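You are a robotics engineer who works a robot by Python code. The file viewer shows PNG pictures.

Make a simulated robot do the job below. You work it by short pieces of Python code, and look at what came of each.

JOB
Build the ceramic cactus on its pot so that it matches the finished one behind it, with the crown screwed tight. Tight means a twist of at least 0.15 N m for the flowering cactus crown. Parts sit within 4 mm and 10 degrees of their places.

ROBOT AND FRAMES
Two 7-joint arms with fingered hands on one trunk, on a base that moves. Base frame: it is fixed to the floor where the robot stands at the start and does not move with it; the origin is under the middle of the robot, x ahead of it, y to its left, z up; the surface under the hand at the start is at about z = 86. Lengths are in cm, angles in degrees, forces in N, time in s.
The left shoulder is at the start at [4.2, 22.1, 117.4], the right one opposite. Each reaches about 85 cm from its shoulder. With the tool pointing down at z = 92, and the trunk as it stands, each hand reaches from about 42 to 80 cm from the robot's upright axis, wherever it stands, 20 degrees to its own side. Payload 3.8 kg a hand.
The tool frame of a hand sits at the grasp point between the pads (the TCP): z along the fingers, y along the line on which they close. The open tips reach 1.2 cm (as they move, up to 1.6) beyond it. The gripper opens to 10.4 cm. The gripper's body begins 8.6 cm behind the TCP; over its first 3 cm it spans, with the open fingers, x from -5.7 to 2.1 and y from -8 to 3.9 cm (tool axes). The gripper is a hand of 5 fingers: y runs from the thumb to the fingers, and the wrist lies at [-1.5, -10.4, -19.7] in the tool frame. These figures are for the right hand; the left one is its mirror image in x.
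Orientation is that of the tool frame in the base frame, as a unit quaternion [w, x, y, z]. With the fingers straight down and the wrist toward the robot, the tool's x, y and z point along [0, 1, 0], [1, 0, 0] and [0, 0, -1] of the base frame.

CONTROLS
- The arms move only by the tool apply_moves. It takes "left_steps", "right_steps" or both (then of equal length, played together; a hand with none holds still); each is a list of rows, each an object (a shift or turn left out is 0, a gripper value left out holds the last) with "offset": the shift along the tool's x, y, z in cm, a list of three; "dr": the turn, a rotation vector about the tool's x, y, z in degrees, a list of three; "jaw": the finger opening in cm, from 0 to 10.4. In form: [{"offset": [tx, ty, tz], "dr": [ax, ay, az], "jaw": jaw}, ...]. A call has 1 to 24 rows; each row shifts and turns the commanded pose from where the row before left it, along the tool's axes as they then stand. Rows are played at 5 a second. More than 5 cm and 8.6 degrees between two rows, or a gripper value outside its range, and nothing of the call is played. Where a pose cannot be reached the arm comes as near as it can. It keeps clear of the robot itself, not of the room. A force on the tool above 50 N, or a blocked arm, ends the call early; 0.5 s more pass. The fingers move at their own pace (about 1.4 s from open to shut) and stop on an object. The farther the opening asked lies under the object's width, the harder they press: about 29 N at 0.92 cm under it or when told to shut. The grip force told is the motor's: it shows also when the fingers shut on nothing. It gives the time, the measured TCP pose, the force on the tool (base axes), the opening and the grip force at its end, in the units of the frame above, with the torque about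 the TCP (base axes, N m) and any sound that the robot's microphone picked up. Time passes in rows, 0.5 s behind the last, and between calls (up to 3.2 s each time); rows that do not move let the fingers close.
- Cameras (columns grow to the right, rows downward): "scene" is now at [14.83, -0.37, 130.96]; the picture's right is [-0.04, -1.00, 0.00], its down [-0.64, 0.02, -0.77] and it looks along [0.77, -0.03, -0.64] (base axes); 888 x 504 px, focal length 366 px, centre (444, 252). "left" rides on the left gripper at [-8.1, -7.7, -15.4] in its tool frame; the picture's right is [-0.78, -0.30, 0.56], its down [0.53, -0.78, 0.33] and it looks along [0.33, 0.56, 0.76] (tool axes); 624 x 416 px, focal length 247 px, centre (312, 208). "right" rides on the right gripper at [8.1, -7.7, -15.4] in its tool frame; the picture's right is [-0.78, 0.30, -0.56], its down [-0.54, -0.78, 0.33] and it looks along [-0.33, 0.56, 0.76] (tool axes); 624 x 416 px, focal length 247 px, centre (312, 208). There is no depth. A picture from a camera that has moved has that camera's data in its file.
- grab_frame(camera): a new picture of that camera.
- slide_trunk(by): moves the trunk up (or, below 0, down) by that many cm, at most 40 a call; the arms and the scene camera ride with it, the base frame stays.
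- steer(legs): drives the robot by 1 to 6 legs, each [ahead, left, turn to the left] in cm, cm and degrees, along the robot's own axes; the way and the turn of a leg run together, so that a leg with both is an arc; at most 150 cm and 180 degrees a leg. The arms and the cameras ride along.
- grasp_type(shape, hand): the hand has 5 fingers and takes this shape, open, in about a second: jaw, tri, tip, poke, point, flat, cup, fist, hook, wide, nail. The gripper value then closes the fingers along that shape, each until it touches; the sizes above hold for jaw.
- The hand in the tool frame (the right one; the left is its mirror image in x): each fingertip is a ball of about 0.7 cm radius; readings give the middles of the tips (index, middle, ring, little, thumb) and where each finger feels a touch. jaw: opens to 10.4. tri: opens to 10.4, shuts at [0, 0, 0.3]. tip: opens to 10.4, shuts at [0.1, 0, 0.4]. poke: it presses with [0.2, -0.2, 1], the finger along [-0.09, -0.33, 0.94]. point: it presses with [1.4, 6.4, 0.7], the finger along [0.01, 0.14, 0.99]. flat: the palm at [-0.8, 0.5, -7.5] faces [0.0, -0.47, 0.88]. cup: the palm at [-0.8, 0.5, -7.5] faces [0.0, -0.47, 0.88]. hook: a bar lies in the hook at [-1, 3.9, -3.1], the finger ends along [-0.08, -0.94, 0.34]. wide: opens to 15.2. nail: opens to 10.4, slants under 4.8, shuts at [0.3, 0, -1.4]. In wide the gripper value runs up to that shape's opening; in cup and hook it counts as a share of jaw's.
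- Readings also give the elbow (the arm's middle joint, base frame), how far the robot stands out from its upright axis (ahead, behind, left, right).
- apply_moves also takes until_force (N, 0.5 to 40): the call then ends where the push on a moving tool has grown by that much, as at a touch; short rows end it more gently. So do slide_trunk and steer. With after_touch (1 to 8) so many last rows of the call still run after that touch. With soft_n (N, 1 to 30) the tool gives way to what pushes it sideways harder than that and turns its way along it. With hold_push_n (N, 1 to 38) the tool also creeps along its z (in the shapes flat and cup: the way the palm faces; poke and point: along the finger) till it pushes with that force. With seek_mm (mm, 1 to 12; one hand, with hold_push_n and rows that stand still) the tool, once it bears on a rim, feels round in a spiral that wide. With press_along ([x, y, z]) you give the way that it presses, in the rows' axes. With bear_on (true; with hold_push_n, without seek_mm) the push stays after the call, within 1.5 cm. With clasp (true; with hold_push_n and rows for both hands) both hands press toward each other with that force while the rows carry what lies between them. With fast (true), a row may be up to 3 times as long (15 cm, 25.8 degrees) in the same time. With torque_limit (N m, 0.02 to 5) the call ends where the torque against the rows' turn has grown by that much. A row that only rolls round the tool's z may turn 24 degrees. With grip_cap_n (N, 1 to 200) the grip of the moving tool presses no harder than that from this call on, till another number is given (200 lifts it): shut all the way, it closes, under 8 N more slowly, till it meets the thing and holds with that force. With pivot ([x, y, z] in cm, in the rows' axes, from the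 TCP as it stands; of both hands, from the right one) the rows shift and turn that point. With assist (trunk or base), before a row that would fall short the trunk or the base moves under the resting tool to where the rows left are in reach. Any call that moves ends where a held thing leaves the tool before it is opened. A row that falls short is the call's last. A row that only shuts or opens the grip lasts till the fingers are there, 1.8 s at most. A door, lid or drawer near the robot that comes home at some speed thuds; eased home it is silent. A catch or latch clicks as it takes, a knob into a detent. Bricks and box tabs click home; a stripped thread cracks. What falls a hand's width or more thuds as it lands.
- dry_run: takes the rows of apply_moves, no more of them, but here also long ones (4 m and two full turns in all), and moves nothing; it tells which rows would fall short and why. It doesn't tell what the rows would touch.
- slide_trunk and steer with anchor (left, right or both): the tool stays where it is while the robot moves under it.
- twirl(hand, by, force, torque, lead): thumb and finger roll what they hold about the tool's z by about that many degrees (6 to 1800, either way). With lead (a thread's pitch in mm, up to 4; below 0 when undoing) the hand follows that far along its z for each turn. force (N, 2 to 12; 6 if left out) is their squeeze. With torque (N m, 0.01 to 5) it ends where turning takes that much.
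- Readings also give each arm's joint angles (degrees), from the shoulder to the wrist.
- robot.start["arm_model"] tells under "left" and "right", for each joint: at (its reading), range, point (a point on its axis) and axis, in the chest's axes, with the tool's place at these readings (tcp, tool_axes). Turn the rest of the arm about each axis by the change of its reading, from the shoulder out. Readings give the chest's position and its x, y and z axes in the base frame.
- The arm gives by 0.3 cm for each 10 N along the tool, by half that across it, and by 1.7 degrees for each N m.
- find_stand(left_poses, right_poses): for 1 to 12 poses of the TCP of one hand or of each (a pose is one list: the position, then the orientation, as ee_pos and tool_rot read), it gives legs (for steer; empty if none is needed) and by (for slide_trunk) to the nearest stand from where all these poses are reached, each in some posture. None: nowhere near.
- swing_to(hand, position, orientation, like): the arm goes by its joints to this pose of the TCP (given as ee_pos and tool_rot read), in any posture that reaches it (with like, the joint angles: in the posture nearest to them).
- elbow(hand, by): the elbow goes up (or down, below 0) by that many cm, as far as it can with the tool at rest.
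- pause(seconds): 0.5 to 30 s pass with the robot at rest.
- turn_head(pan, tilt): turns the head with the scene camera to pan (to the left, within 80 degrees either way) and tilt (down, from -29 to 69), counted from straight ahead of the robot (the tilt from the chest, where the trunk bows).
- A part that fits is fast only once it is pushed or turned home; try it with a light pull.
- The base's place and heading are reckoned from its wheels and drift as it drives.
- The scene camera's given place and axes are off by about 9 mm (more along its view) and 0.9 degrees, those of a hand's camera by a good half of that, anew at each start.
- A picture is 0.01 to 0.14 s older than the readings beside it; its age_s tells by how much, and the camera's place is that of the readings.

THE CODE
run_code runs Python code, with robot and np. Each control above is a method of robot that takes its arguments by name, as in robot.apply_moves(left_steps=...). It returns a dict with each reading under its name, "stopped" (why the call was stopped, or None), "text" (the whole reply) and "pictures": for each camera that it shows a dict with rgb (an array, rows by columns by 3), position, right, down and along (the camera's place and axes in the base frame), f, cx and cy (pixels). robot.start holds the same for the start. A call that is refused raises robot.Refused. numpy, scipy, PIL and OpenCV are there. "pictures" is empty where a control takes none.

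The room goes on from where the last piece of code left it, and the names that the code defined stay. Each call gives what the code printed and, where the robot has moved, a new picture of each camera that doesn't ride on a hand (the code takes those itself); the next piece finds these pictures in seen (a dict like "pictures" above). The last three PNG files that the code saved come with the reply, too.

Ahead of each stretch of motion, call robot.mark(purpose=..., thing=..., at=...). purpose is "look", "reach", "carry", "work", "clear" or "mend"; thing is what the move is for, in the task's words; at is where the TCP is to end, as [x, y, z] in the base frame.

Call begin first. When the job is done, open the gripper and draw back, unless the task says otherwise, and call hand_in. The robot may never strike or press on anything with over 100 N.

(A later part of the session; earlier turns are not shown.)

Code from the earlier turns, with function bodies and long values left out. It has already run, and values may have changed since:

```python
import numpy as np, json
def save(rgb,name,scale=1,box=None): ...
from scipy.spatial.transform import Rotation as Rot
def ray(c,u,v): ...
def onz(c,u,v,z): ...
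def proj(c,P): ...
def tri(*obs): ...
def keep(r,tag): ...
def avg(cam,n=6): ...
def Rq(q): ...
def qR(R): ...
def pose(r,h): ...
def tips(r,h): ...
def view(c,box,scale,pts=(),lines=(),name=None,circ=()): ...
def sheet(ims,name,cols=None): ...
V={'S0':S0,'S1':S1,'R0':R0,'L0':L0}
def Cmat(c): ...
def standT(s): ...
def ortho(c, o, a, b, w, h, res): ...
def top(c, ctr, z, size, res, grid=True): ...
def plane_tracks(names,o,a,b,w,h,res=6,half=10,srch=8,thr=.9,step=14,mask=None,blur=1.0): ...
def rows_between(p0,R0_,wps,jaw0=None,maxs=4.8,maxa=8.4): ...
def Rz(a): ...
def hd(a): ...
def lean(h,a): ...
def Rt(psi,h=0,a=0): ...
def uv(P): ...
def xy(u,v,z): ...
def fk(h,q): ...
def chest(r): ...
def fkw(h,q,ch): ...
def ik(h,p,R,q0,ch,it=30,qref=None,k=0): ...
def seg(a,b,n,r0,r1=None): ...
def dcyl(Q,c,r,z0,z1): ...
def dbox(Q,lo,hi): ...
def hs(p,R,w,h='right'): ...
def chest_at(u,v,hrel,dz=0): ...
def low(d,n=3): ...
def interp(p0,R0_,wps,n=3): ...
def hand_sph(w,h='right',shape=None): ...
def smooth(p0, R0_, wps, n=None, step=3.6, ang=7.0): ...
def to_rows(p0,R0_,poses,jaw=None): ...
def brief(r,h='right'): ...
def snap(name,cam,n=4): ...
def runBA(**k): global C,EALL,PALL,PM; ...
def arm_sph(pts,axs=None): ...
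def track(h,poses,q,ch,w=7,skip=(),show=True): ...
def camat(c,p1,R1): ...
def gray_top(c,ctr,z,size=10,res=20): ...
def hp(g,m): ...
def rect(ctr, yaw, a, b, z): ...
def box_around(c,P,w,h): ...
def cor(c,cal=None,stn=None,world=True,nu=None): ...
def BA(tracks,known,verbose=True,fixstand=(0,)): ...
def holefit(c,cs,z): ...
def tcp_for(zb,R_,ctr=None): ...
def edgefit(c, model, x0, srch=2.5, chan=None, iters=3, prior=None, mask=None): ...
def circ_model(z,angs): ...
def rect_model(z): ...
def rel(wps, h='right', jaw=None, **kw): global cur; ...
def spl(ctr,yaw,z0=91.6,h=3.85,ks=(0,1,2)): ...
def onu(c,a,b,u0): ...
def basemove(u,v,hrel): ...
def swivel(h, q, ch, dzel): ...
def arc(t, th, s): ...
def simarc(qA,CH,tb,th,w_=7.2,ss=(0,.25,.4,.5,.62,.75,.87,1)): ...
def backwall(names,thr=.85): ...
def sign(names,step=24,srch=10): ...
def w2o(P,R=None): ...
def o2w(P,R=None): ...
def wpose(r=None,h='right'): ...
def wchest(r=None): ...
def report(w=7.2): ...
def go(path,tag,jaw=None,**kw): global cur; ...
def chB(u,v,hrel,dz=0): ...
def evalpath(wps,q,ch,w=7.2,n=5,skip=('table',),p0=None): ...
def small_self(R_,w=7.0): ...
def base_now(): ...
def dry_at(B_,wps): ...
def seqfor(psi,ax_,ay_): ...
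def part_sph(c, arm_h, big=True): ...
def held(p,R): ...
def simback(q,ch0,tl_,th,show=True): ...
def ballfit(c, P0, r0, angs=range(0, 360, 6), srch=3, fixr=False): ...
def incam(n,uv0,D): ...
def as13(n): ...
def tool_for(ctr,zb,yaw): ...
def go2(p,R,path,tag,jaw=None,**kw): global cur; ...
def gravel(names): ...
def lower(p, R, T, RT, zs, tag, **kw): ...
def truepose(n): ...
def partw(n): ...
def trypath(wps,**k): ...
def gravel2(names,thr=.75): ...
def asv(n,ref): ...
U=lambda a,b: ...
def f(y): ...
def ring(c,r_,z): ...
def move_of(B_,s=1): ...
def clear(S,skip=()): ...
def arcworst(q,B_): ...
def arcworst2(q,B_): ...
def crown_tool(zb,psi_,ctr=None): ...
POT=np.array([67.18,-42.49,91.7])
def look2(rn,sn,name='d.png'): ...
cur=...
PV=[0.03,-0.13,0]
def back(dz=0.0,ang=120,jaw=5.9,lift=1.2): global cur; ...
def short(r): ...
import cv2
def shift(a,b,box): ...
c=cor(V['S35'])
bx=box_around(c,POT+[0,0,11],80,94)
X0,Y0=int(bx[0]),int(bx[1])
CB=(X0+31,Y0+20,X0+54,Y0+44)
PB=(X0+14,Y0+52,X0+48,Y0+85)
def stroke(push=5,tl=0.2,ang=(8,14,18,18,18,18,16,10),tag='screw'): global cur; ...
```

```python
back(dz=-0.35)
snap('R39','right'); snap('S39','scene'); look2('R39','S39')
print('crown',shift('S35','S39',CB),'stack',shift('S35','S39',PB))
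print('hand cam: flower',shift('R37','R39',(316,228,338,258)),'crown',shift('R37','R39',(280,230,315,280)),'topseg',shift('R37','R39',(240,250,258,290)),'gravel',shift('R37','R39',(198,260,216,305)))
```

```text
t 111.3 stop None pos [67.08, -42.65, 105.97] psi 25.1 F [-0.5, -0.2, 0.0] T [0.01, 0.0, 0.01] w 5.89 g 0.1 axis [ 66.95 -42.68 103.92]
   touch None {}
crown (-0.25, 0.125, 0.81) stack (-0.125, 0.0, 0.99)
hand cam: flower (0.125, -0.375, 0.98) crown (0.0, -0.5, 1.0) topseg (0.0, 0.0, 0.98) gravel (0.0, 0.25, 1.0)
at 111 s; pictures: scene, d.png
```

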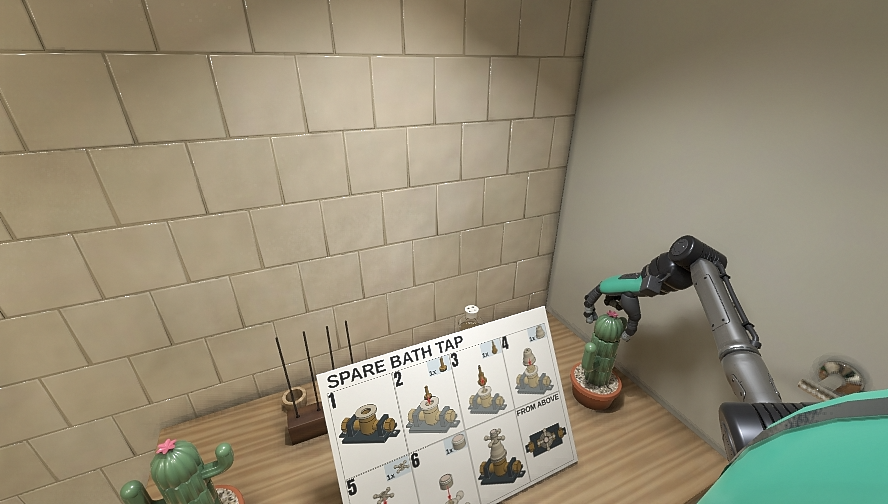

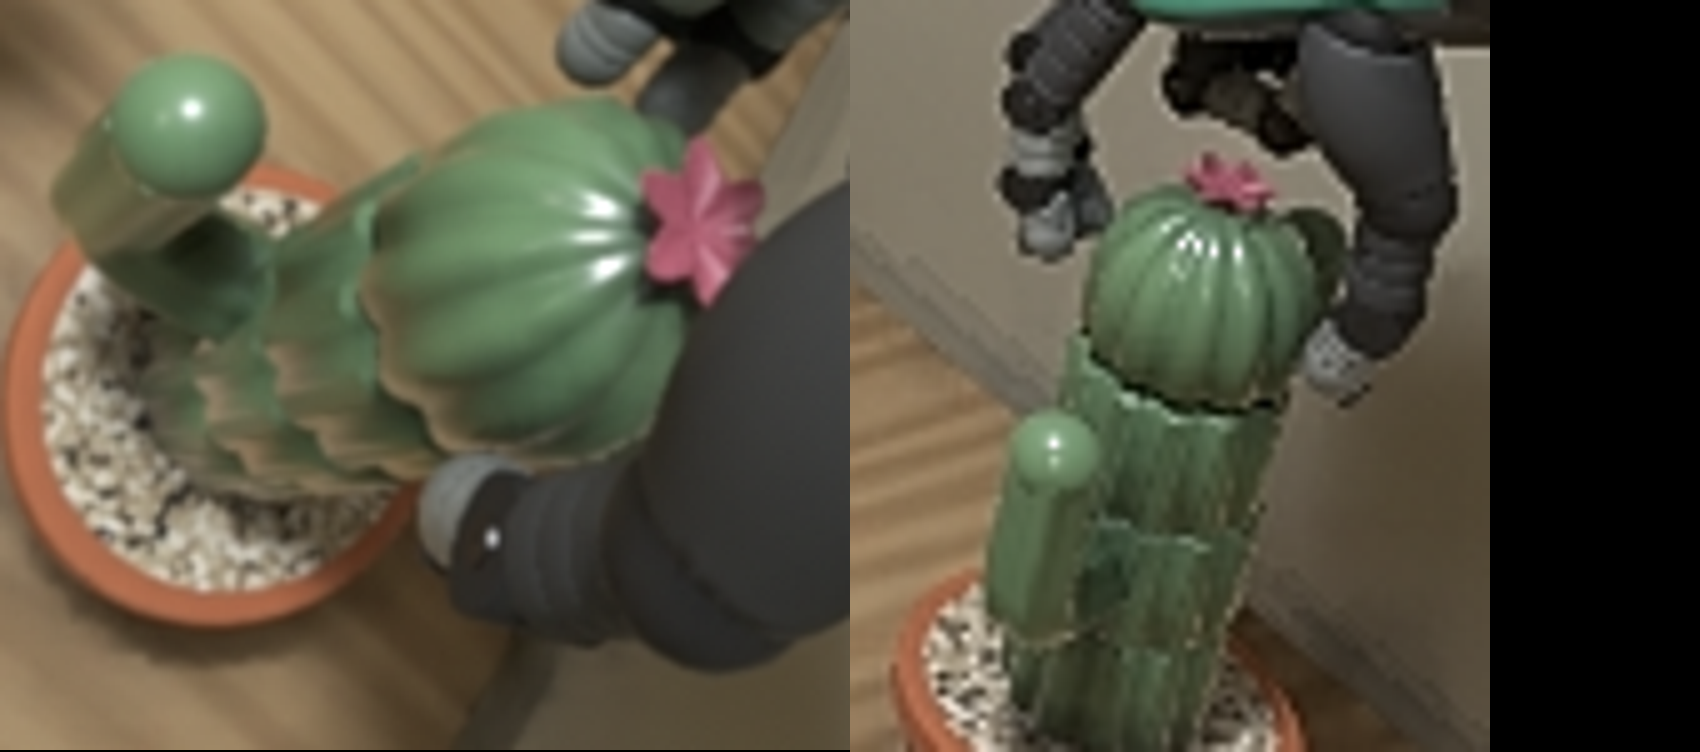

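```python
stroke(push=6)
snap('R40','right')
print('hand cam: flower',shift('R38','R40',(316,228,338,258)),'crown',shift('R38','R40',(262,235,300,280)),'topseg',shift('R38','R40',(238,250,256,290)),'gravel',shift('R38','R40',(198,260,216,305)))
sheet([view(V['R38'],(190,200,360,350),5),view(V['R40'],(190,200,360,350),5)],'d.png')
```

```text
t 114.8 stop None pos [66.88, -42.74, 105.64] psi -94.9 F [1.6, 2.1, 6.8] T [0.07, 0.0, 0.03] w 4.39 g 19.7 axis [ 66.92 -42.63 103.59]
   touch [[0.64, 2.52, 0.3], [-0.82, 2.44, 0.49], None, None, [0.1, -2.66, 0.34]] {}
head pan, tilt: [-33.0, 27.0]
hand cam: flower (0.875, -1.0, 0.98) crown (0.375, -1.25, 0.99) topseg (0.25, -0.875, 0.99) gravel (-0.25, -0.625, 0.99)
at 115 s; pictures: scene, d.png
```

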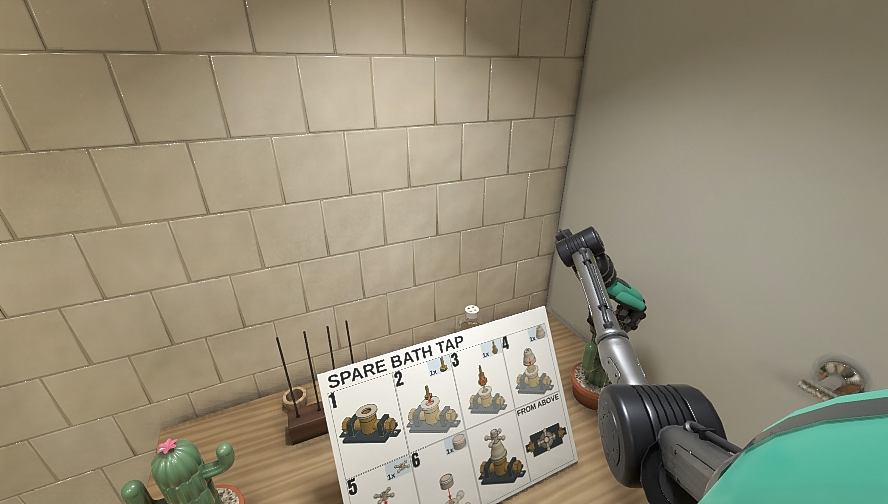

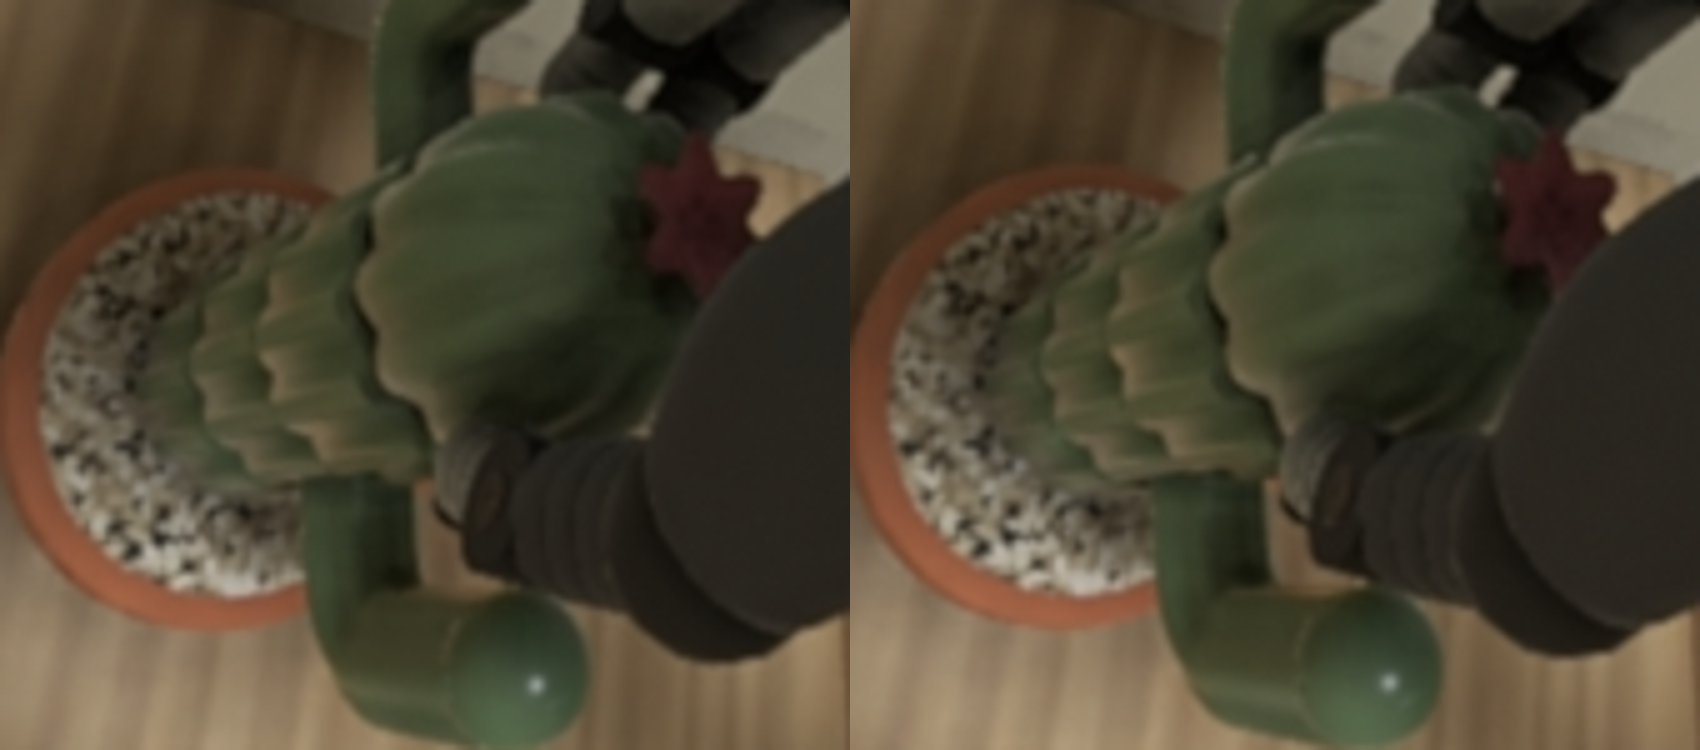

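```python
back(dz=-0.55)
snap('R41','right'); snap('S41','scene'); look2('R41','S41')
print('crown',shift('S35','S41',CB),shift('S39','S41',CB),'stack',shift('S35','S41',PB))
print('hand cam: flower',shift('R39','R41',(316,228,338,258)),'crown',shift('R39','R41',(280,230,315,280)),'topseg',shift('R39','R41',(240,250,258,290)),'gravel',shift('R39','R41',(198,260,216,305)))
```

```text
t 117.9 stop None pos [67.16, -42.8, 105.84] psi 25.2 F [-0.6, -0.2, -0.1] T [0.01, 0.03, -0.01] w 5.8 g 0.0 axis [ 67.03 -42.84 103.79]
   touch None {}
crown (-0.625, 0.375, 0.87) (0.0, 0.0, 0.9) stack (-0.125, 0.0, 0.99)
hand cam: flower (-1.875, -1.375, 0.92) crown (-2.125, -1.75, 0.99) topseg (-1.5, -1.25, 0.92) gravel (-1.25, -1.0, 0.99)
at 118 s; pictures: scene, d.png
```

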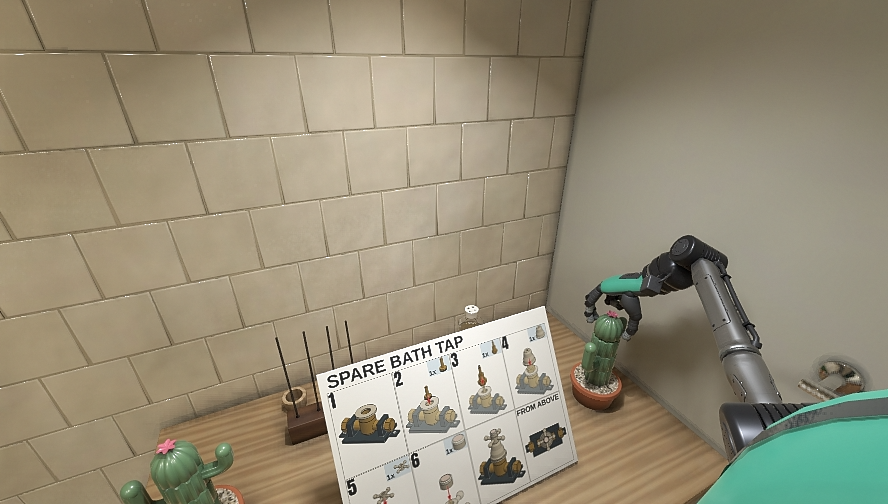

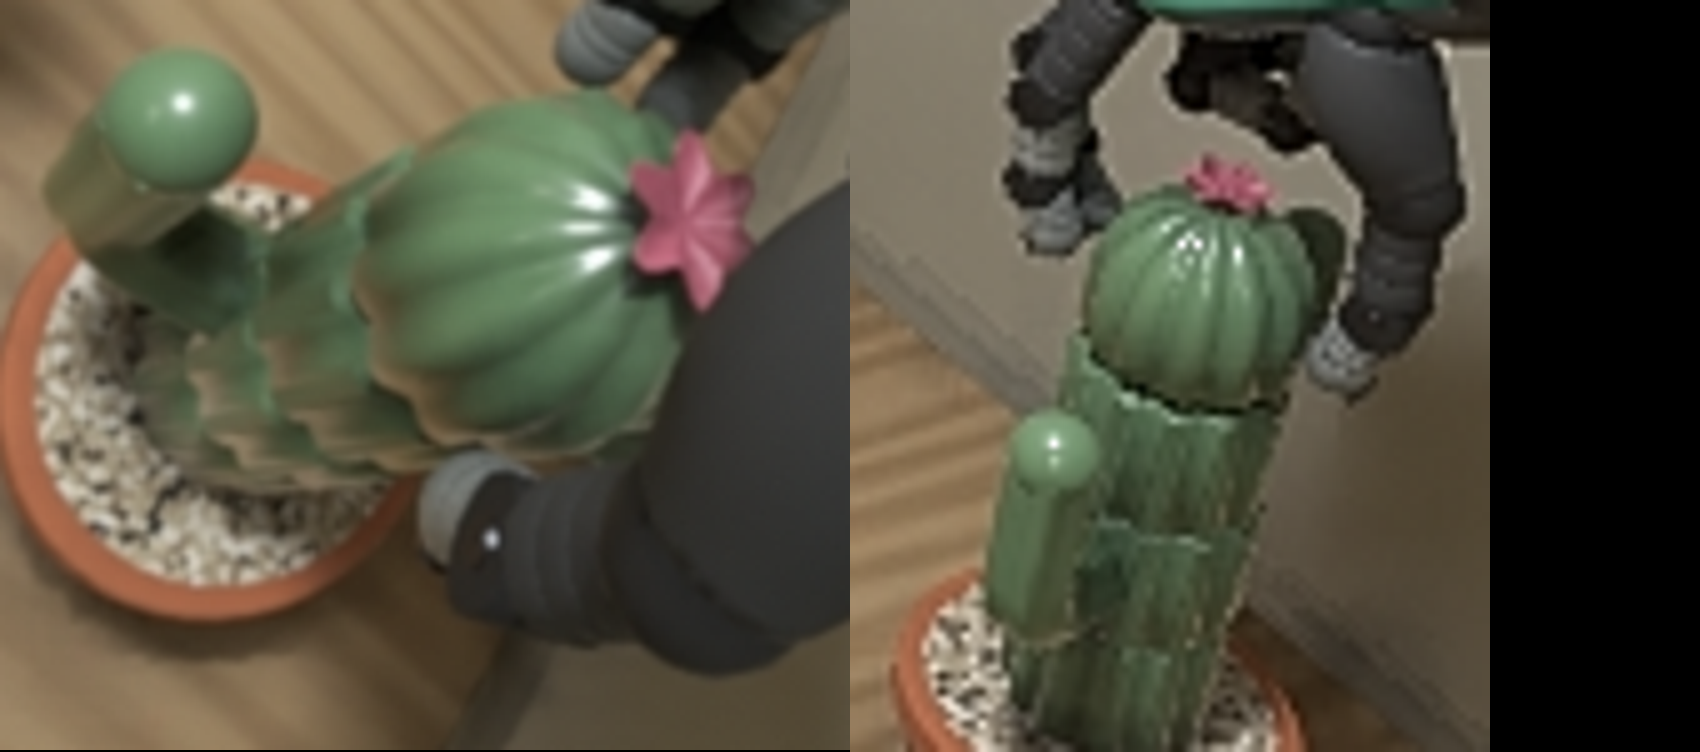

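```python
def pinkc(n,box):
    x0,y0,x1,y1=box; a=np.float64(V[n]['rgb'][y0:y1,x0:x1])
    w=np.clip((a[...,0]-a[...,1])/(a[...,0]+a[...,1]+1)-0.1,0,0.12); yy,xx=np.mgrid[y0:y1,x0:x1]
    return np.round([(w*xx).sum()/w.sum(),(w*yy).sum()/w.sum(),w.sum()/0.12],2)
for n in ['S35','S37','S39','S41']:
    g=np.float64(V[n]['rgb']).mean(2)
    sub=g[Y0+42:Y0+54,X0+30:X0+52]
    print(n,pinkc(n,(X0+38,Y0+15,X0+57,Y0+30)),'dark',np.round(np.clip(55-sub,0,None).sum()))
sheet([view(V[n],(X0+20,Y0+14,X0+65,Y0+62),10) for n in ['S35','S37','S39','S41']],'d.png')
print(list(V.keys()))
```

```text
S35 [612.12 313.26  45.61] dark 1099.0
S37 [612.53 312.55  51.95] dark 1061.0
S39 [612.96 312.65  53.75] dark 1032.0
S41 [612.7  313.16  51.9 ] dark 930.0
['S0', 'S1', 'R0', 'L0', 'S2', 'R1', 'L1', 'S3', 'R2', 'R3', 'R4', 'S4', 'R5', 'S5', 'R6', 'S6', 'R7', 'S7', 'R8', 'S9', 'R9', 'S10', 'R10', 'R11', 'S11', 'R12', 'R13', 'R14', 'S15', 'R15', 'R16', 'S16', 'R17', 'S17', 'R18', 'S18', 'R19', 'S19', 'R20', 'R21', 'R22', 'S22', 'R23', 'S23', 'R24', 'S24', 'R25', 'S25', 'L2', 'R26', 'S26', 'S27', 'R27', 'R28', 'S28', 'R29', 'R30', 'R31', 'S32', 'R32', 'R33', 'S33', 'R34', 'S34', 'R35', 'S35', 'R36', 'S36', 'R37', 'S37', 'R38', 'R39', 'S39', 'R40', 'R41', 'S41']
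at 118 s; pictures: d.png
```

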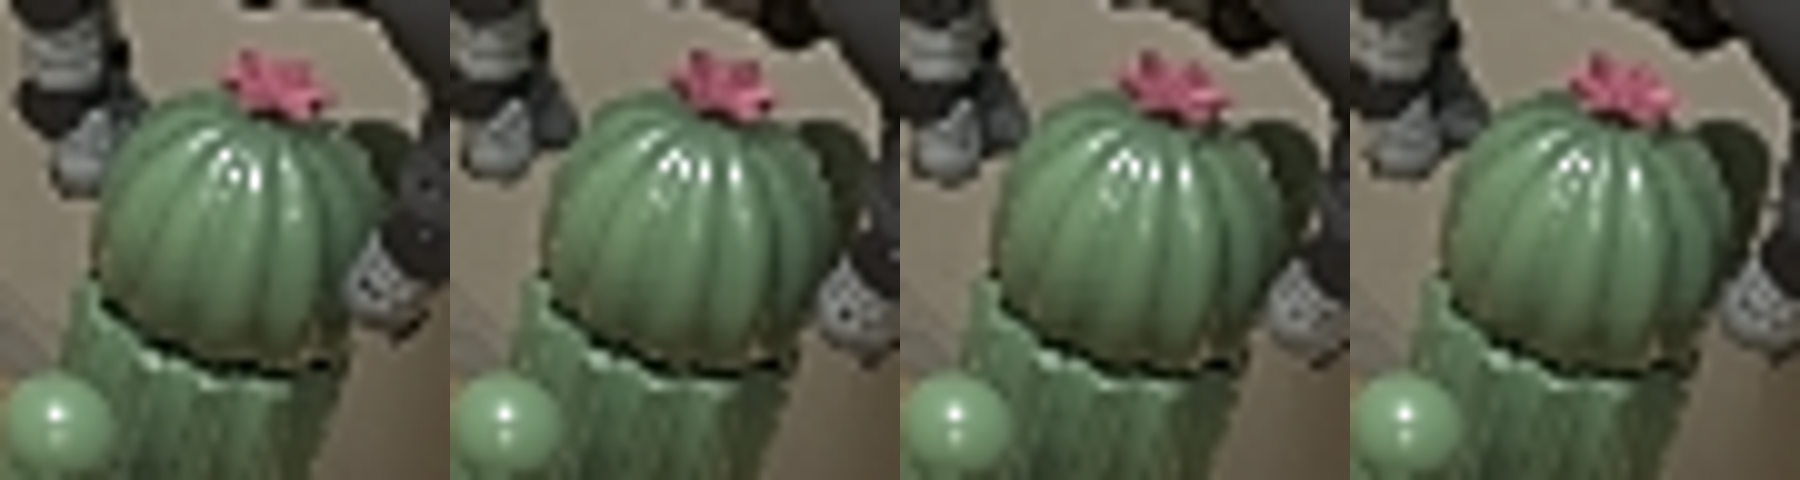

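```python
AX=np.array([66.97,-42.69])
def stroke(push=5,tl=0.2,ang=(8,14,18,18,18,18,16,10),tag='screw',fix=True):
    global cur
    p,R=pose(cur,'right'); a=p+R@np.array([0.03,-0.13,2.05]); d=np.r_[AX-a[:2],0]*0.7
    first={'jaw':0}
    rows=[first]+[{'dr':[0,0,x]} for x in ang]
    if fix and np.linalg.norm(d)>0.08 and ang[0]<=8: rows[1]['offset']=[float(x) for x in R.T@d]
    cur=keep(robot.apply_moves(right_steps=rows,pivot=PV,hold_push_n=push,torque_limit=tl),tag); short(cur)
    if cur['stopped']: print(cur['text'].splitlines()[-1])
    return cur
def ret(ztcp):
    zc=cur['right_ee_pos'][2]-0.03*cur['right_force'][2]
    return back(dz=zc-ztcp)
def meas(k):
    snap('R%d'%k,'right'); snap('S%d'%k,'scene'); n='S%d'%k
    g=np.float64(V[n]['rgb']).mean(2); sub=g[Y0+42:Y0+54,X0+30:X0+52]
    print(n,pinkc(n,(X0+38,Y0+15,X0+57,Y0+32)),'dark',np.round(np.clip(55-sub,0,None).sum()),'stack',shift('S35',n,PB))
stroke(push=5)
if not cur['stopped']:
    ret(105.9); meas(42); look2('R42','S42')
```

```text
t 121.2 stop None pos [66.79, -42.77, 105.83] psi -95.0 F [-0.3, 2.0, 6.5] T [0.05, -0.03, 0.0] w 4.3 g 19.8 axis [ 66.83 -42.63 103.78]
   touch [[0.78, 2.51, 0.51], [-0.71, 2.47, 0.32], None, None, [0.12, -2.73, 0.36]] {}
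t 124.3 stop None pos [67.01, -42.7, 105.69] psi 24.9 F [0.3, 0.9, -0.2] T [0.01, 0.02, 0.0] w 5.81 g 0.1 axis [ 66.88 -42.74 103.64]
   touch None {}
S42 [612.59 313.08  52.09] dark 914.0 stack (-0.125, 0.0, 0.99)
at 124 s; pictures: scene, d.png
```

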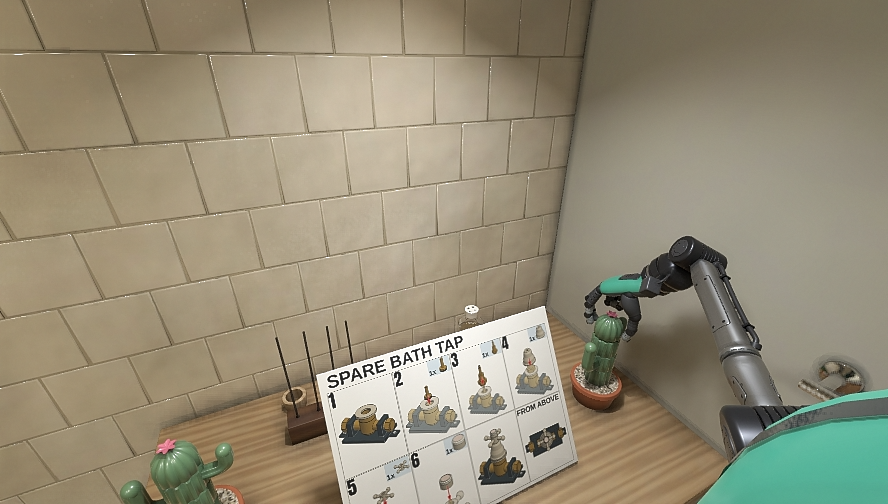

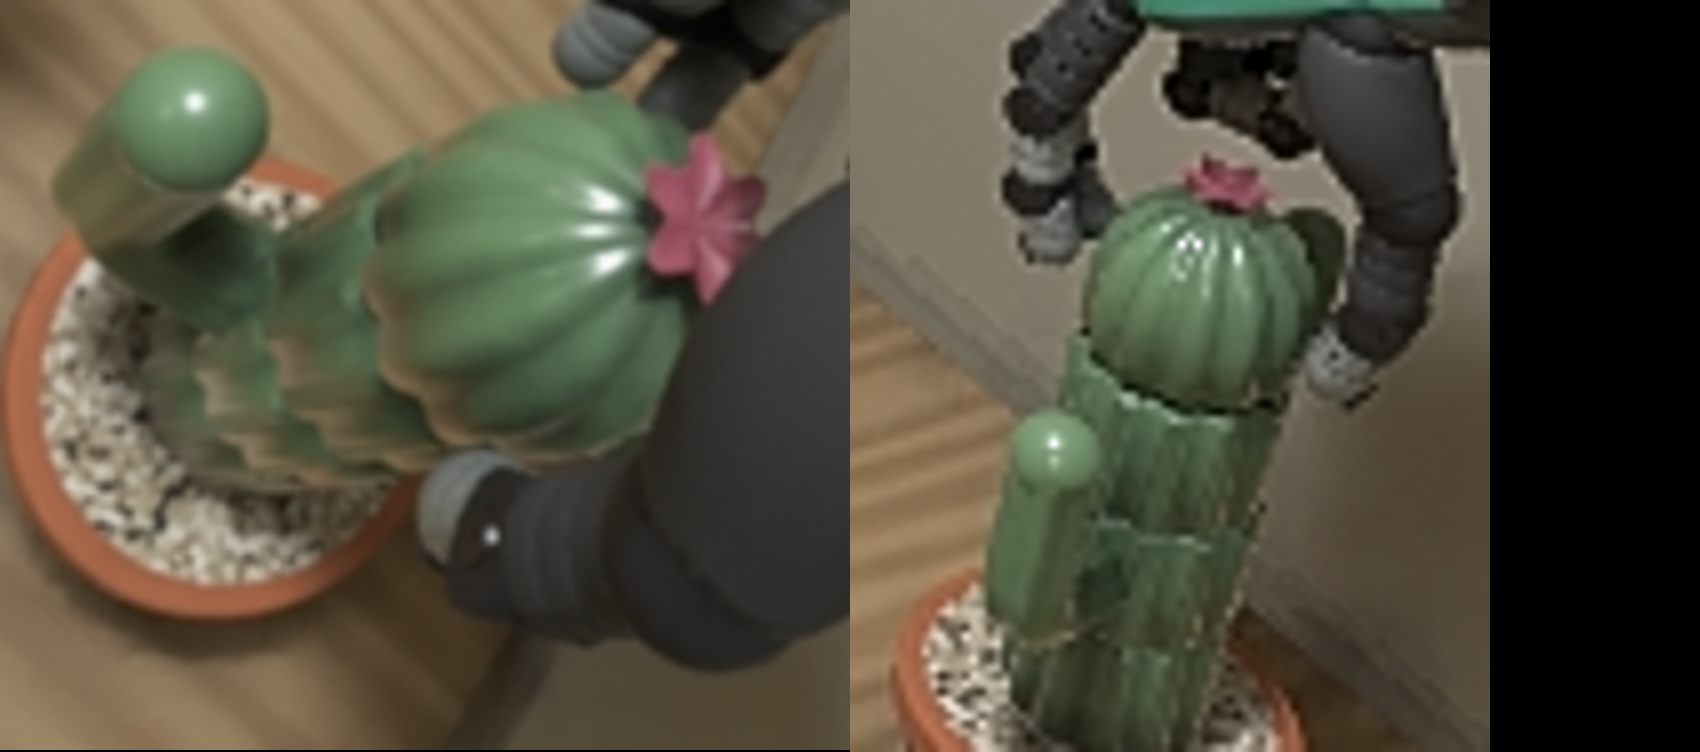

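```python
c=cor(V['S42'])
def prj(c,P):
    d=np.array(P)-c['position']; return np.array([c['cx']+c['f']*d@c['right']/(d@c['along']),c['cy']+c['f']*d@c['down']/(d@c['along'])])
print(prj(c,[POT[0],POT[1],108]),prj(c,[POT[0],POT[1],109]))
for a,b in [('R37','R42'),('R37','R39'),('R39','R41'),('R41','R42')]:
    print(a,b,'flower',shift(a,b,(316,228,338,258)),'crown',shift(a,b,(280,230,315,280)),'crownlow',shift(a,b,(264,245,285,285)),'topseg',shift(a,b,(240,250,258,290)),'ball',shift(a,b,(210,210,245,240)),'gravel',shift(a,b,(198,260,216,305)))
```

```text
[611.04 317.76] [612.07 313.73]
R37 R42 flower (0.5, -1.375, 0.95) crown (0.25, -1.625, 0.99) crownlow (0.125, -1.875, 0.97) topseg (0.375, -1.375, 0.92) ball (0.5, -1.625, 0.99) gravel (-0.125, -1.125, 1.0)
R37 R39 flower (0.125, -0.375, 0.98) crown (0.0, -0.5, 1.0) crownlow (-0.125, -0.25, 0.99) topseg (0.0, 0.0, 0.98) ball (0.0, -0.25, 1.0) gravel (0.0, 0.25, 1.0)
R39 R41 flower (-1.875, -1.375, 0.92) crown (-2.125, -1.75, 0.99) crownlow (-1.75, -1.75, 0.97) topseg (-1.5, -1.25, 0.92) ball (-1.75, -1.125, 1.0) gravel (-1.25, -1.0, 0.99)
R41 R42 flower (2.0, 0.375, 0.89) crown (2.5, 0.5, 1.0) crownlow (2.125, 0.25, 0.99) topseg (2.0, -0.125, 0.96) ball (2.125, -0.25, 0.98) gravel (1.125, -0.375, 0.99)
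at 124 s; pictures: none, as the robot has not moved
```

```python
from scipy.optimize import least_squares
def gray(n): 
    g=cv2.cvtColor(np.float32(V[n]['rgb']),cv2.COLOR_RGB2GRAY); return g
def ray_plane(c,uvp,z):
    d=c['along']+(uvp[0]-c['cx'])/c['f']*c['right']+(uvp[1]-c['cy'])/c['f']*c['down']; return c['position']+d*(z-c['position'][2])/d[2]
def lk(a,b,pts,win=15):
    def prep(n):
        g=gray(n); g=g/(cv2.GaussianBlur(g,(0,0),6)+5); return np.uint8(np.clip(g*128,0,255))
    q,st,err=cv2.calcOpticalFlowPyrLK(prep(a),prep(b),np.float32(pts).reshape(-1,1,2),None,winSize=(win,win),maxLevel=1,criteria=(3,60,1e-3))
    return q.reshape(-1,2),st.ravel()>0
def ballc(n,c0):
    # circle fit to the big ball's edge against the table
    a=np.float64(V[n]['rgb']); s=(a[...,1]-a[...,0])/(a[...,1]+a[...,0]+1); from scipy.ndimage import map_coordinates
    P=[]
    for th in np.radians(np.arange(-150,35,5)):
        r=np.arange(10,19,.1); v=map_coordinates(s,[c0[1]+r*np.sin(th),c0[0]+r*np.cos(th)],order=1); mid=(v[:10].mean()+v[-10:].mean())/2
        i=np.argmax(v<mid); rr=r[i-1]+.1*(v[i-1]-mid)/(v[i-1]-v[i]); P.append([c0[0]+rr*np.cos(th),c0[1]+rr*np.sin(th)])
    P=np.array(P); o=least_squares(lambda x:np.hypot(*(P-x[:2]).T)-x[2],[*c0,14],loss='soft_l1',f_scale=.2); return o.x
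c0=cor(V['R37'])
gp=[(u,v) for u in range(198,262,4) for v in range(238,322,4)]
gp=[p for p in gp if 3.0<np.hypot(*(ray_plane(c0,p,91.6)[:2]-POT[:2]))<3.9 and (p[0]<216 or p[1]>303)]
tp=[(195,68),(207,79),(183,60),(245,110),(160,150),(186,172)]
X=[ray_plane(c0,p,91.6) for p in gp]+[ray_plane(c0,p,86.2) for p in tp]
b0=ballc('R37',(228,225.5)); XB=ray_plane(c0,b0[:2],103.0)
print(len(gp),b0,XB)
def fl(n): return pinkc(n,(312,220,350,268))
def rel_pose(n):
    q,ok=lk('R37',n,gp+tp); bb=ballc(n,(228,225))
    def cam(x):
        c=dict(c0); M=Rot.from_rotvec(x[3:]).as_matrix(); c['position']=c0['position']+x[:3]
        for k in('right','down','along'): c[k]=M@c0[k]
        return c
    def res(x):
        c=cam(x); r=[(prj(c,P)-qq) for P,qq,o in zip(X,q,ok) if o]; r.append(4*(prj(c,XB)-bb[:2]))
        return np.r_[np.ravel(r),x[3:]/0.02,x[:3]/1.0]
    o=least_squares(res,np.zeros(6),loss='soft_l1',f_scale=.15); return cam(o.x),o
crp=[(u,v) for u in range(290,322,5) for v in range(232,275,6)]
def crown_pt(c,p):
    d=c['along']+(p[0]-c['cx'])/c['f']*c['right']+(p[1]-c['cy'])/c['f']*c['down']; d/=np.linalg.norm(d); o=c['position']-np.array([POT[0],POT[1],105.9]); b=d@o; return c['position']+d*(-b-np.sqrt(max(b*b-o@o+2.6**2,0)))
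for n in ['R37','R39','R41','R42']:
    c,o=rel_pose(n); f=fl(n); 
    zz=least_squares(lambda z:prj(c,[POT[0],POT[1],z[0]])-f[:2],[109]).x
    print(n,np.round(o.x[:3],2),np.round(np.degrees(o.x[3:]),2),'rms',np.round(np.sqrt(np.mean(o.fun**2)),2),'flower',f,np.round(zz,3),np.round(prj(c,[POT[0],POT[1],109.2]),2))
```

```text
31 [227.2  225.37  14.81] [ 64.84 -37.57 103.  ]
R37 [-0.  0.  0.] [-0.01  0.   -0.  ] rms 0.0 flower [329.29 244.77 498.43] [109.] [330.98 243.34]
R39 [ 0.02 -0.09 -0.07] [ 0.2  -0.01  0.12] rms 0.09 flower [329.41 244.55 513.81] [108.97] [331.27 242.9 ]
R41 [-0.03 -0.13 -0.06] [ 0.   -0.2  -0.15] rms 0.12 flower [327.93 243.97 560.74] [108.93] [329.89 241.26]
R42 [-0.08  0.01 -0.15] [-0.24 -0.08  0.01] rms 0.06 flower [329.81 243.48 499.46] [108.92] [332.26 241.86]
at 124 s; pictures: none, as the robot has not moved
```

```python
def run_stroke(tl=0.1,ang=(8,17,21,21,21,21,17,9),cap=8):
    global cur
    p,R=pose(cur,'right'); a=p+R@np.array([0.03,-0.13,2.05]); d=np.r_[AX-a[:2],0]*0.7
    rows=[{'jaw':0}]+[{'dr':[0,0,x]} for x in ang]
    if np.linalg.norm(d)>0.12: rows[1]['offset']=[float(x) for x in R.T@d]
    cur=keep(robot.apply_moves(right_steps=rows,pivot=PV,torque_limit=tl,grip_cap_n=cap),'screw'); short(cur)
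    if cur['stopped']: print(cur['text'].splitlines()[-1])
    return cur
def back2(ang=135,dz=0.0,jaw=5.8,lift=1.1):
    global cur
    rest=ang-24; n=int(np.ceil(rest/23.5))
    rows=[{'jaw':jaw},{'offset':[0,0,-lift],'dr':[0,0,-8]}]+[{'dr':[0,0,-rest/n]}]*n+[{'offset':[0,0,(lift+dz)*.5],'dr':[0,0,-8.4]},{'offset':[0,0,(lift+dz)*.5],'dr':[0,0,-7.6]}]
    cur=keep(robot.apply_moves(right_steps=rows,pivot=PV),'back'); short(cur); return cur
d=robot.dry_run(right_steps=[{'dr':[0,0,x]} for x in (8,17,21,21,21,21,17,9)]); print(d['text'].splitlines()[0])
run_stroke()
snap('R43','right')
print(cur['right_joint angles'])
if not cur['stopped']:
    back2(dz=-0.1); meas(44); look2('R44','S44')
    sheet([view(V['R43'],(190,200,360,350),5),view(V['R44'],(190,200,360,350),5)],'e.png')
```

```text
every row is in reach
t 127.1 stop None pos [66.85, -42.74, 105.91] psi -110.4 F [2.5, 0.8, 1.7] T [0.06, -0.02, 0.04] w 4.61 g 7.4 axis [ 66.92 -42.64 103.86]
   touch [[0.82, 2.58, 0.48], [-0.74, 2.53, 0.51], None, None, [0.13, -2.68, 0.49]] {}
[47.5, 29.9, 24.7, 44.2, -37.8, -98.6, 87.4]
t 130.1 stop None pos [67.01, -42.53, 105.9] psi 25.1 F [-1.3, 0.1, 0.2] T [0.04, 0.01, 0.04] w 5.83 g 0.2 axis [ 66.88 -42.56 103.85]
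   touch None {}
S44 [613.21 312.96  58.21] dark 590.0 stack (-0.125, 0.125, 0.98)
at 130 s; pictures: scene, d.png, e.png
```

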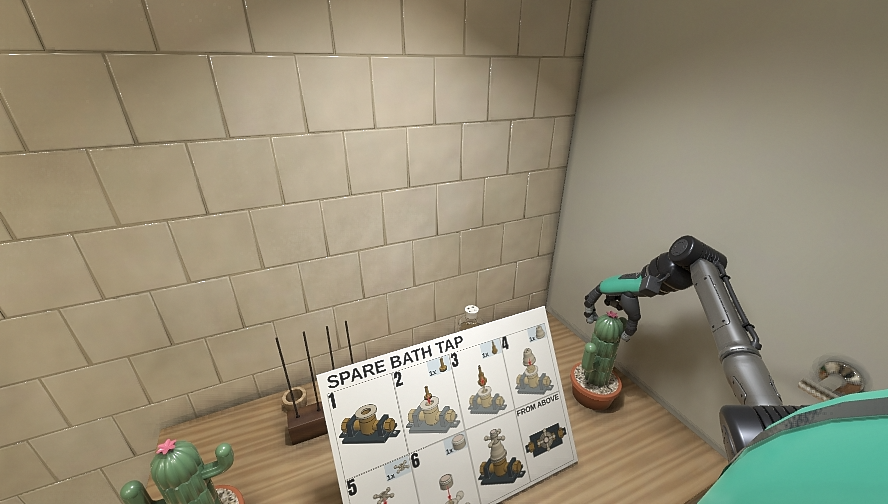

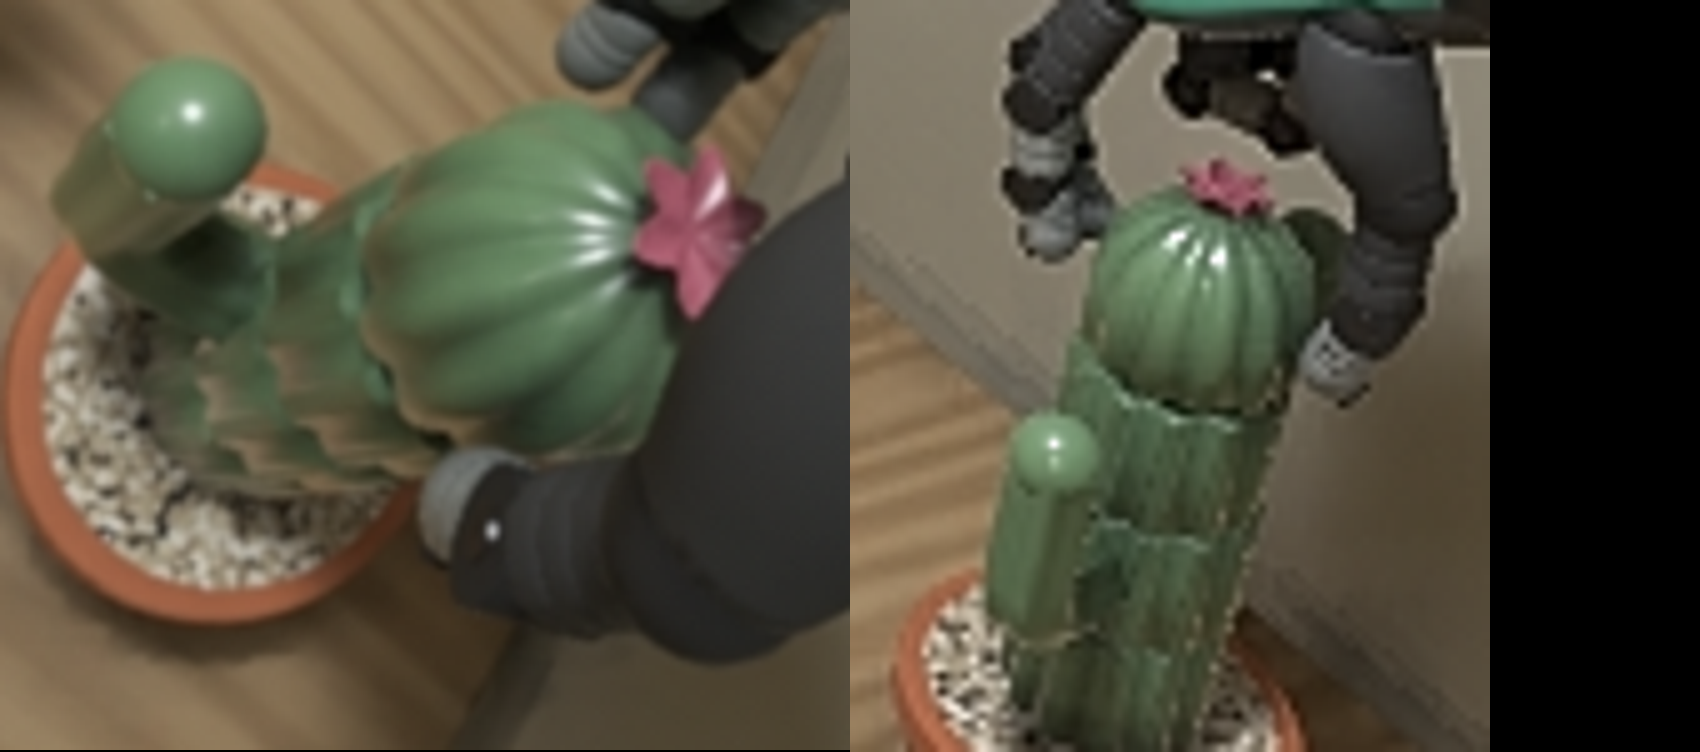

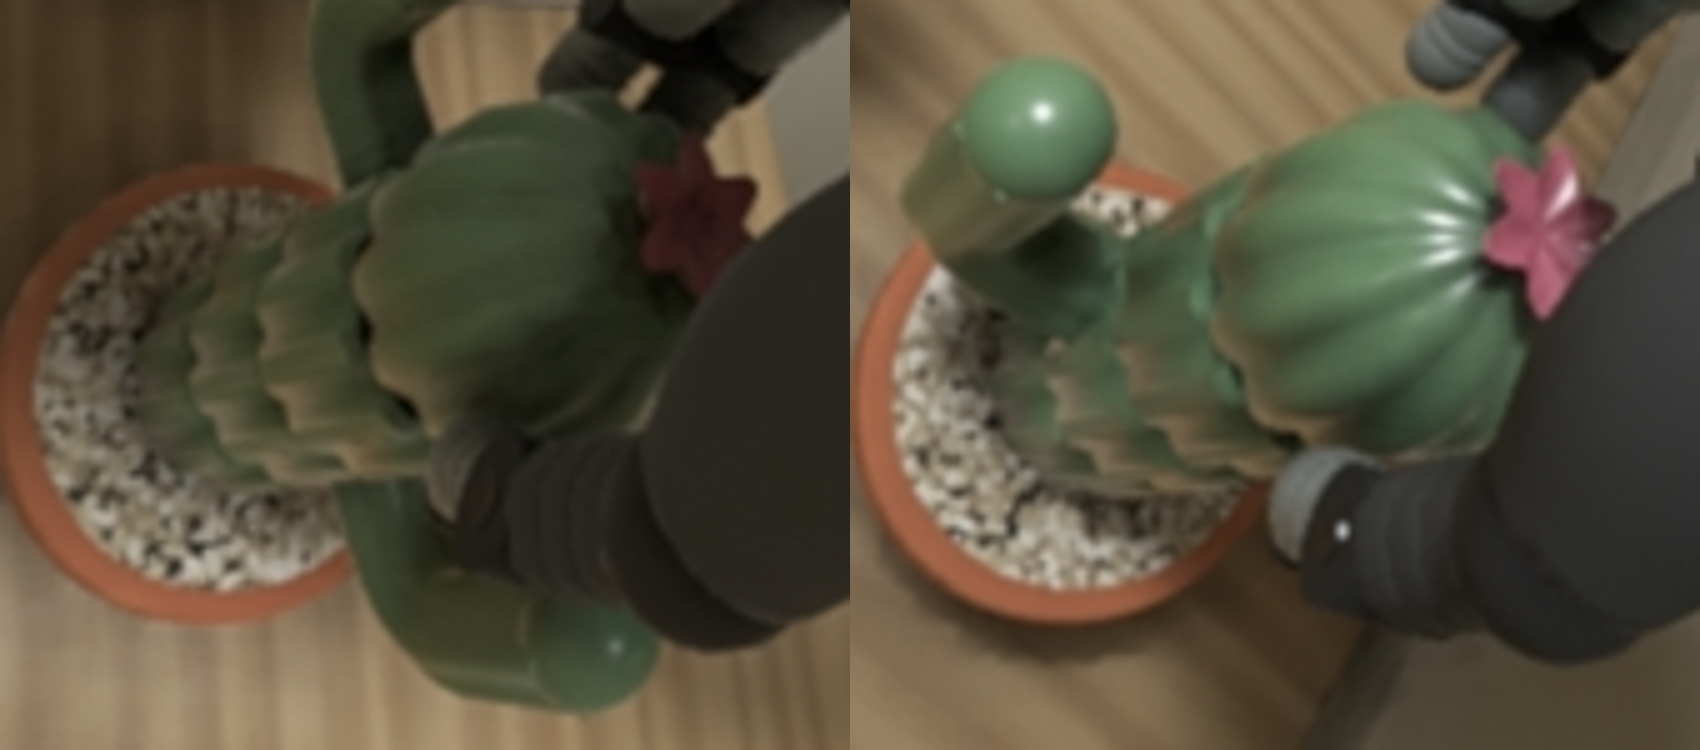

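```python
run_stroke()
if not cur['stopped']:
    back2(dz=0.05); meas(45); look2('R45','S45')
    for n in ['R44','R45']:
        c,o=rel_pose(n); f=fl(n); 
        zz=least_squares(lambda z:prj(c,[POT[0],POT[1],z[0]])-f[:2],[109]).x
        print(n,np.round(o.x[:3],2),'rms',np.round(np.sqrt(np.mean(o.fun**2)),2),'flower',f,np.round(zz,3))
else:
    snap('R45','right'); sheet([view(V['R45'],(190,200,360,350),5)],'d.png')
```

```text
t 133.1 stop None pos [66.79, -42.75, 105.76] psi -110.3 F [1.5, 0.1, 1.0] T [-0.01, 0.01, -0.02] w 4.55 g 8.2 axis [ 66.86 -42.66 103.71]
   touch [[0.81, 2.52, 0.52], [-0.72, 2.41, 0.51], None, None, [0.16, -2.7, 0.33]] {}
t 136.2 stop None pos [67.09, -42.49, 105.78] psi 25.1 F [0.8, -0.1, 1.0] T [0.0, 0.01, -0.02] w 5.8 g 0.1 axis [ 66.96 -42.52 103.73]
   touch None {}
S45 [612.87 313.24  53.78] dark 623.0 stack (-0.125, 0.0, 0.99)
R44 [-0.03  0.07  0.01] rms 0.07 flower [328.32 245.92 504.35] [108.84]
R45 [-0.03 -0.02 -0.12] rms 0.07 flower [328.62 245.63 484.02] [108.75]
at 136 s; pictures: scene, d.png
```

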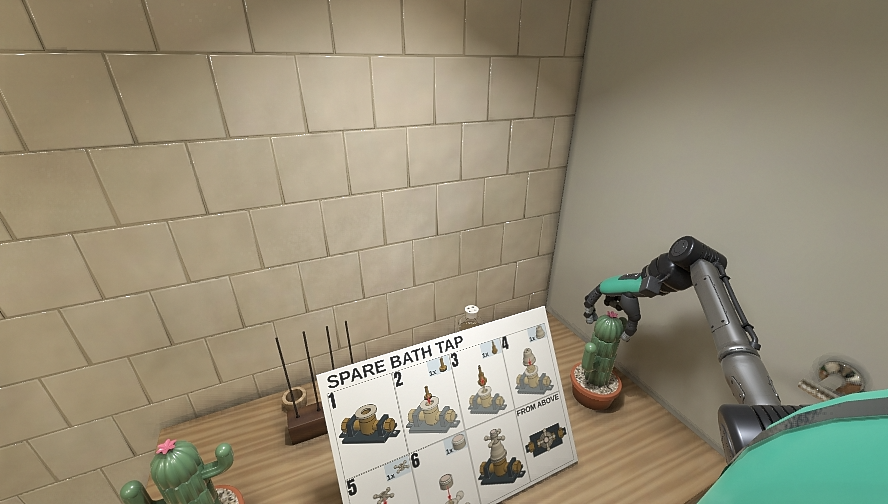

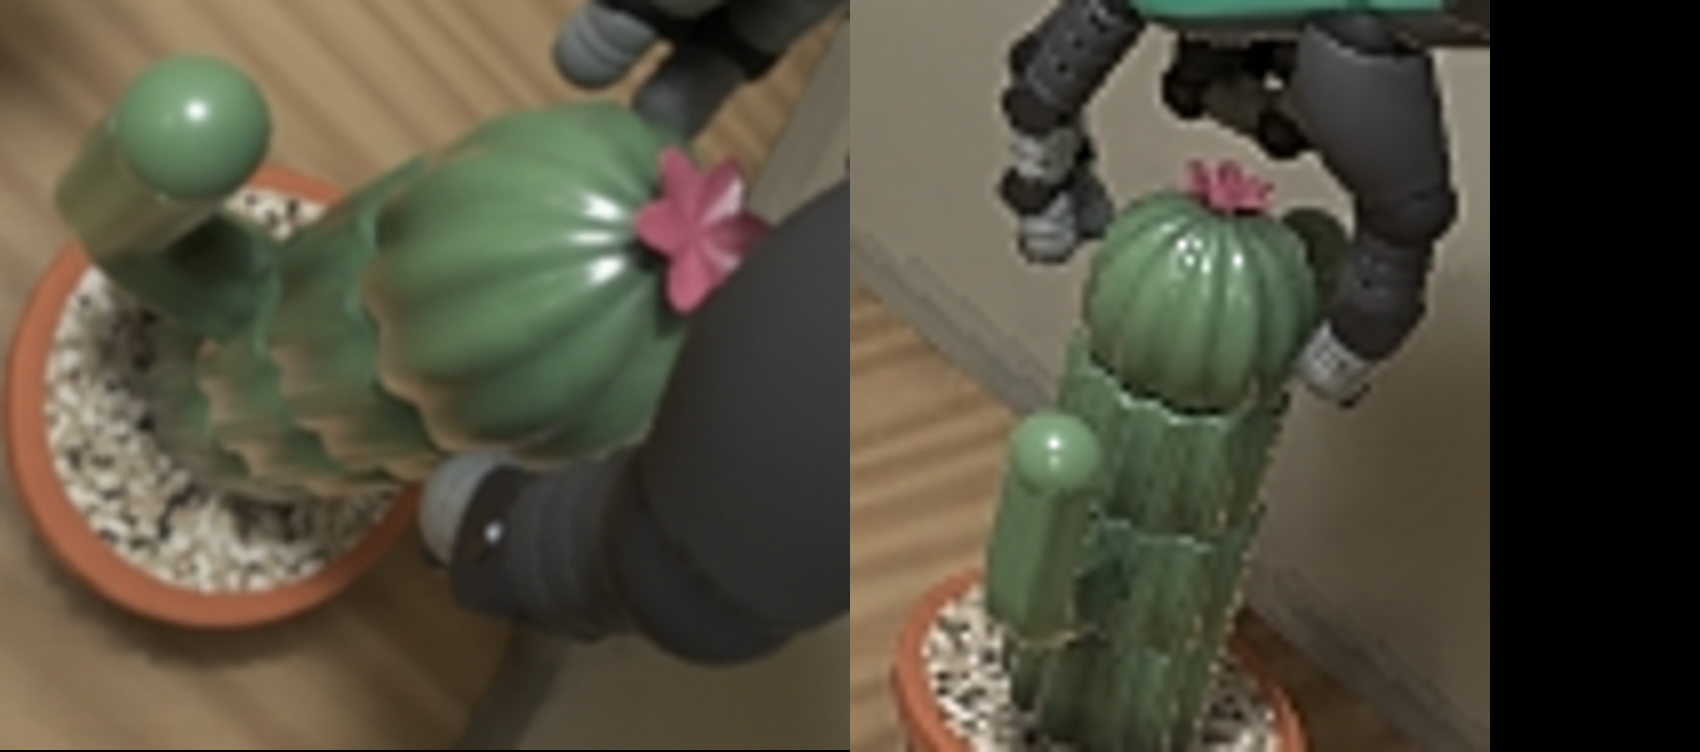

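```python
def hz(n):
    c,o=rel_pose(n); f=fl(n)
    zz=least_squares(lambda z:prj(c,[POT[0],POT[1],z[0]])-f[:2],[109]).x
    print(n,np.round(o.x[:3],2),'rms',np.round(np.sqrt(np.mean(o.fun**2)),2),'flower',f,np.round(zz,3))
K=46
for i in range(2):
    run_stroke(ang=(8,15,18,18,18,18,18,14,8))
    if cur['stopped'] or cur['right_torque'][2]>0.08:
        snap('R%d'%K,'right'); sheet([view(V['R%d'%K],(190,200,360,350),5)],'d.png'); K+=1; break
    back2(dz=0.03); meas(K); hz('R%d'%K); look2('R%d'%K,'S%d'%K); K+=1
```

```text
t 139.4 stop None pos [66.85, -42.72, 105.75] psi -110.3 F [3.2, -0.1, 0.9] T [0.02, -0.02, 0.03] w 4.55 g 8.1 axis [ 66.92 -42.62 103.7 ]
   touch [[0.76, 2.32, 0.55], [-0.72, 2.45, 0.54], None, None, [0.1, -2.86, 0.23]] {}
t 142.5 stop None pos [67.07, -42.62, 105.74] psi 25.2 F [0.1, 0.6, 0.1] T [0.04, -0.01, 0.01] w 5.85 g 0.1 axis [ 66.93 -42.66 103.69]
   touch None {}
S46 [612.18 314.04  49.05] dark 533.0 stack (-0.125, 0.125, 0.97)
R46 [ 0.   -0.05 -0.11] rms 0.08 flower [328.25 244.22 494.69] [108.77]
t 145.7 stop None pos [66.91, -42.76, 105.82] psi -110.0 F [1.3, 1.4, -0.4] T [0.05, 0.01, -0.02] w 4.57 g 7.2 axis [ 66.98 -42.66 103.77]
   touch [[0.76, 2.4, 0.46], [-0.67, 2.38, 0.52], None, None, [-0.03, -2.84, 0.34]] {}
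t 148.8 stop None pos [67.02, -42.64, 105.68] psi 24.8 F [-0.4, -0.1, 0.1] T [0.03, -0.02, -0.01] w 5.83 g 0.0 axis [ 66.88 -42.68 103.63]
   touch None {}
S47 [612.04 314.14  48.68] dark 567.0 stack (-0.125, 0.0, 0.98)
R47 [-0.02 -0.04 -0.11] rms 0.08 flower [328.46 244.72 520.06] [108.76]
at 149 s; pictures: scene, d.png
```

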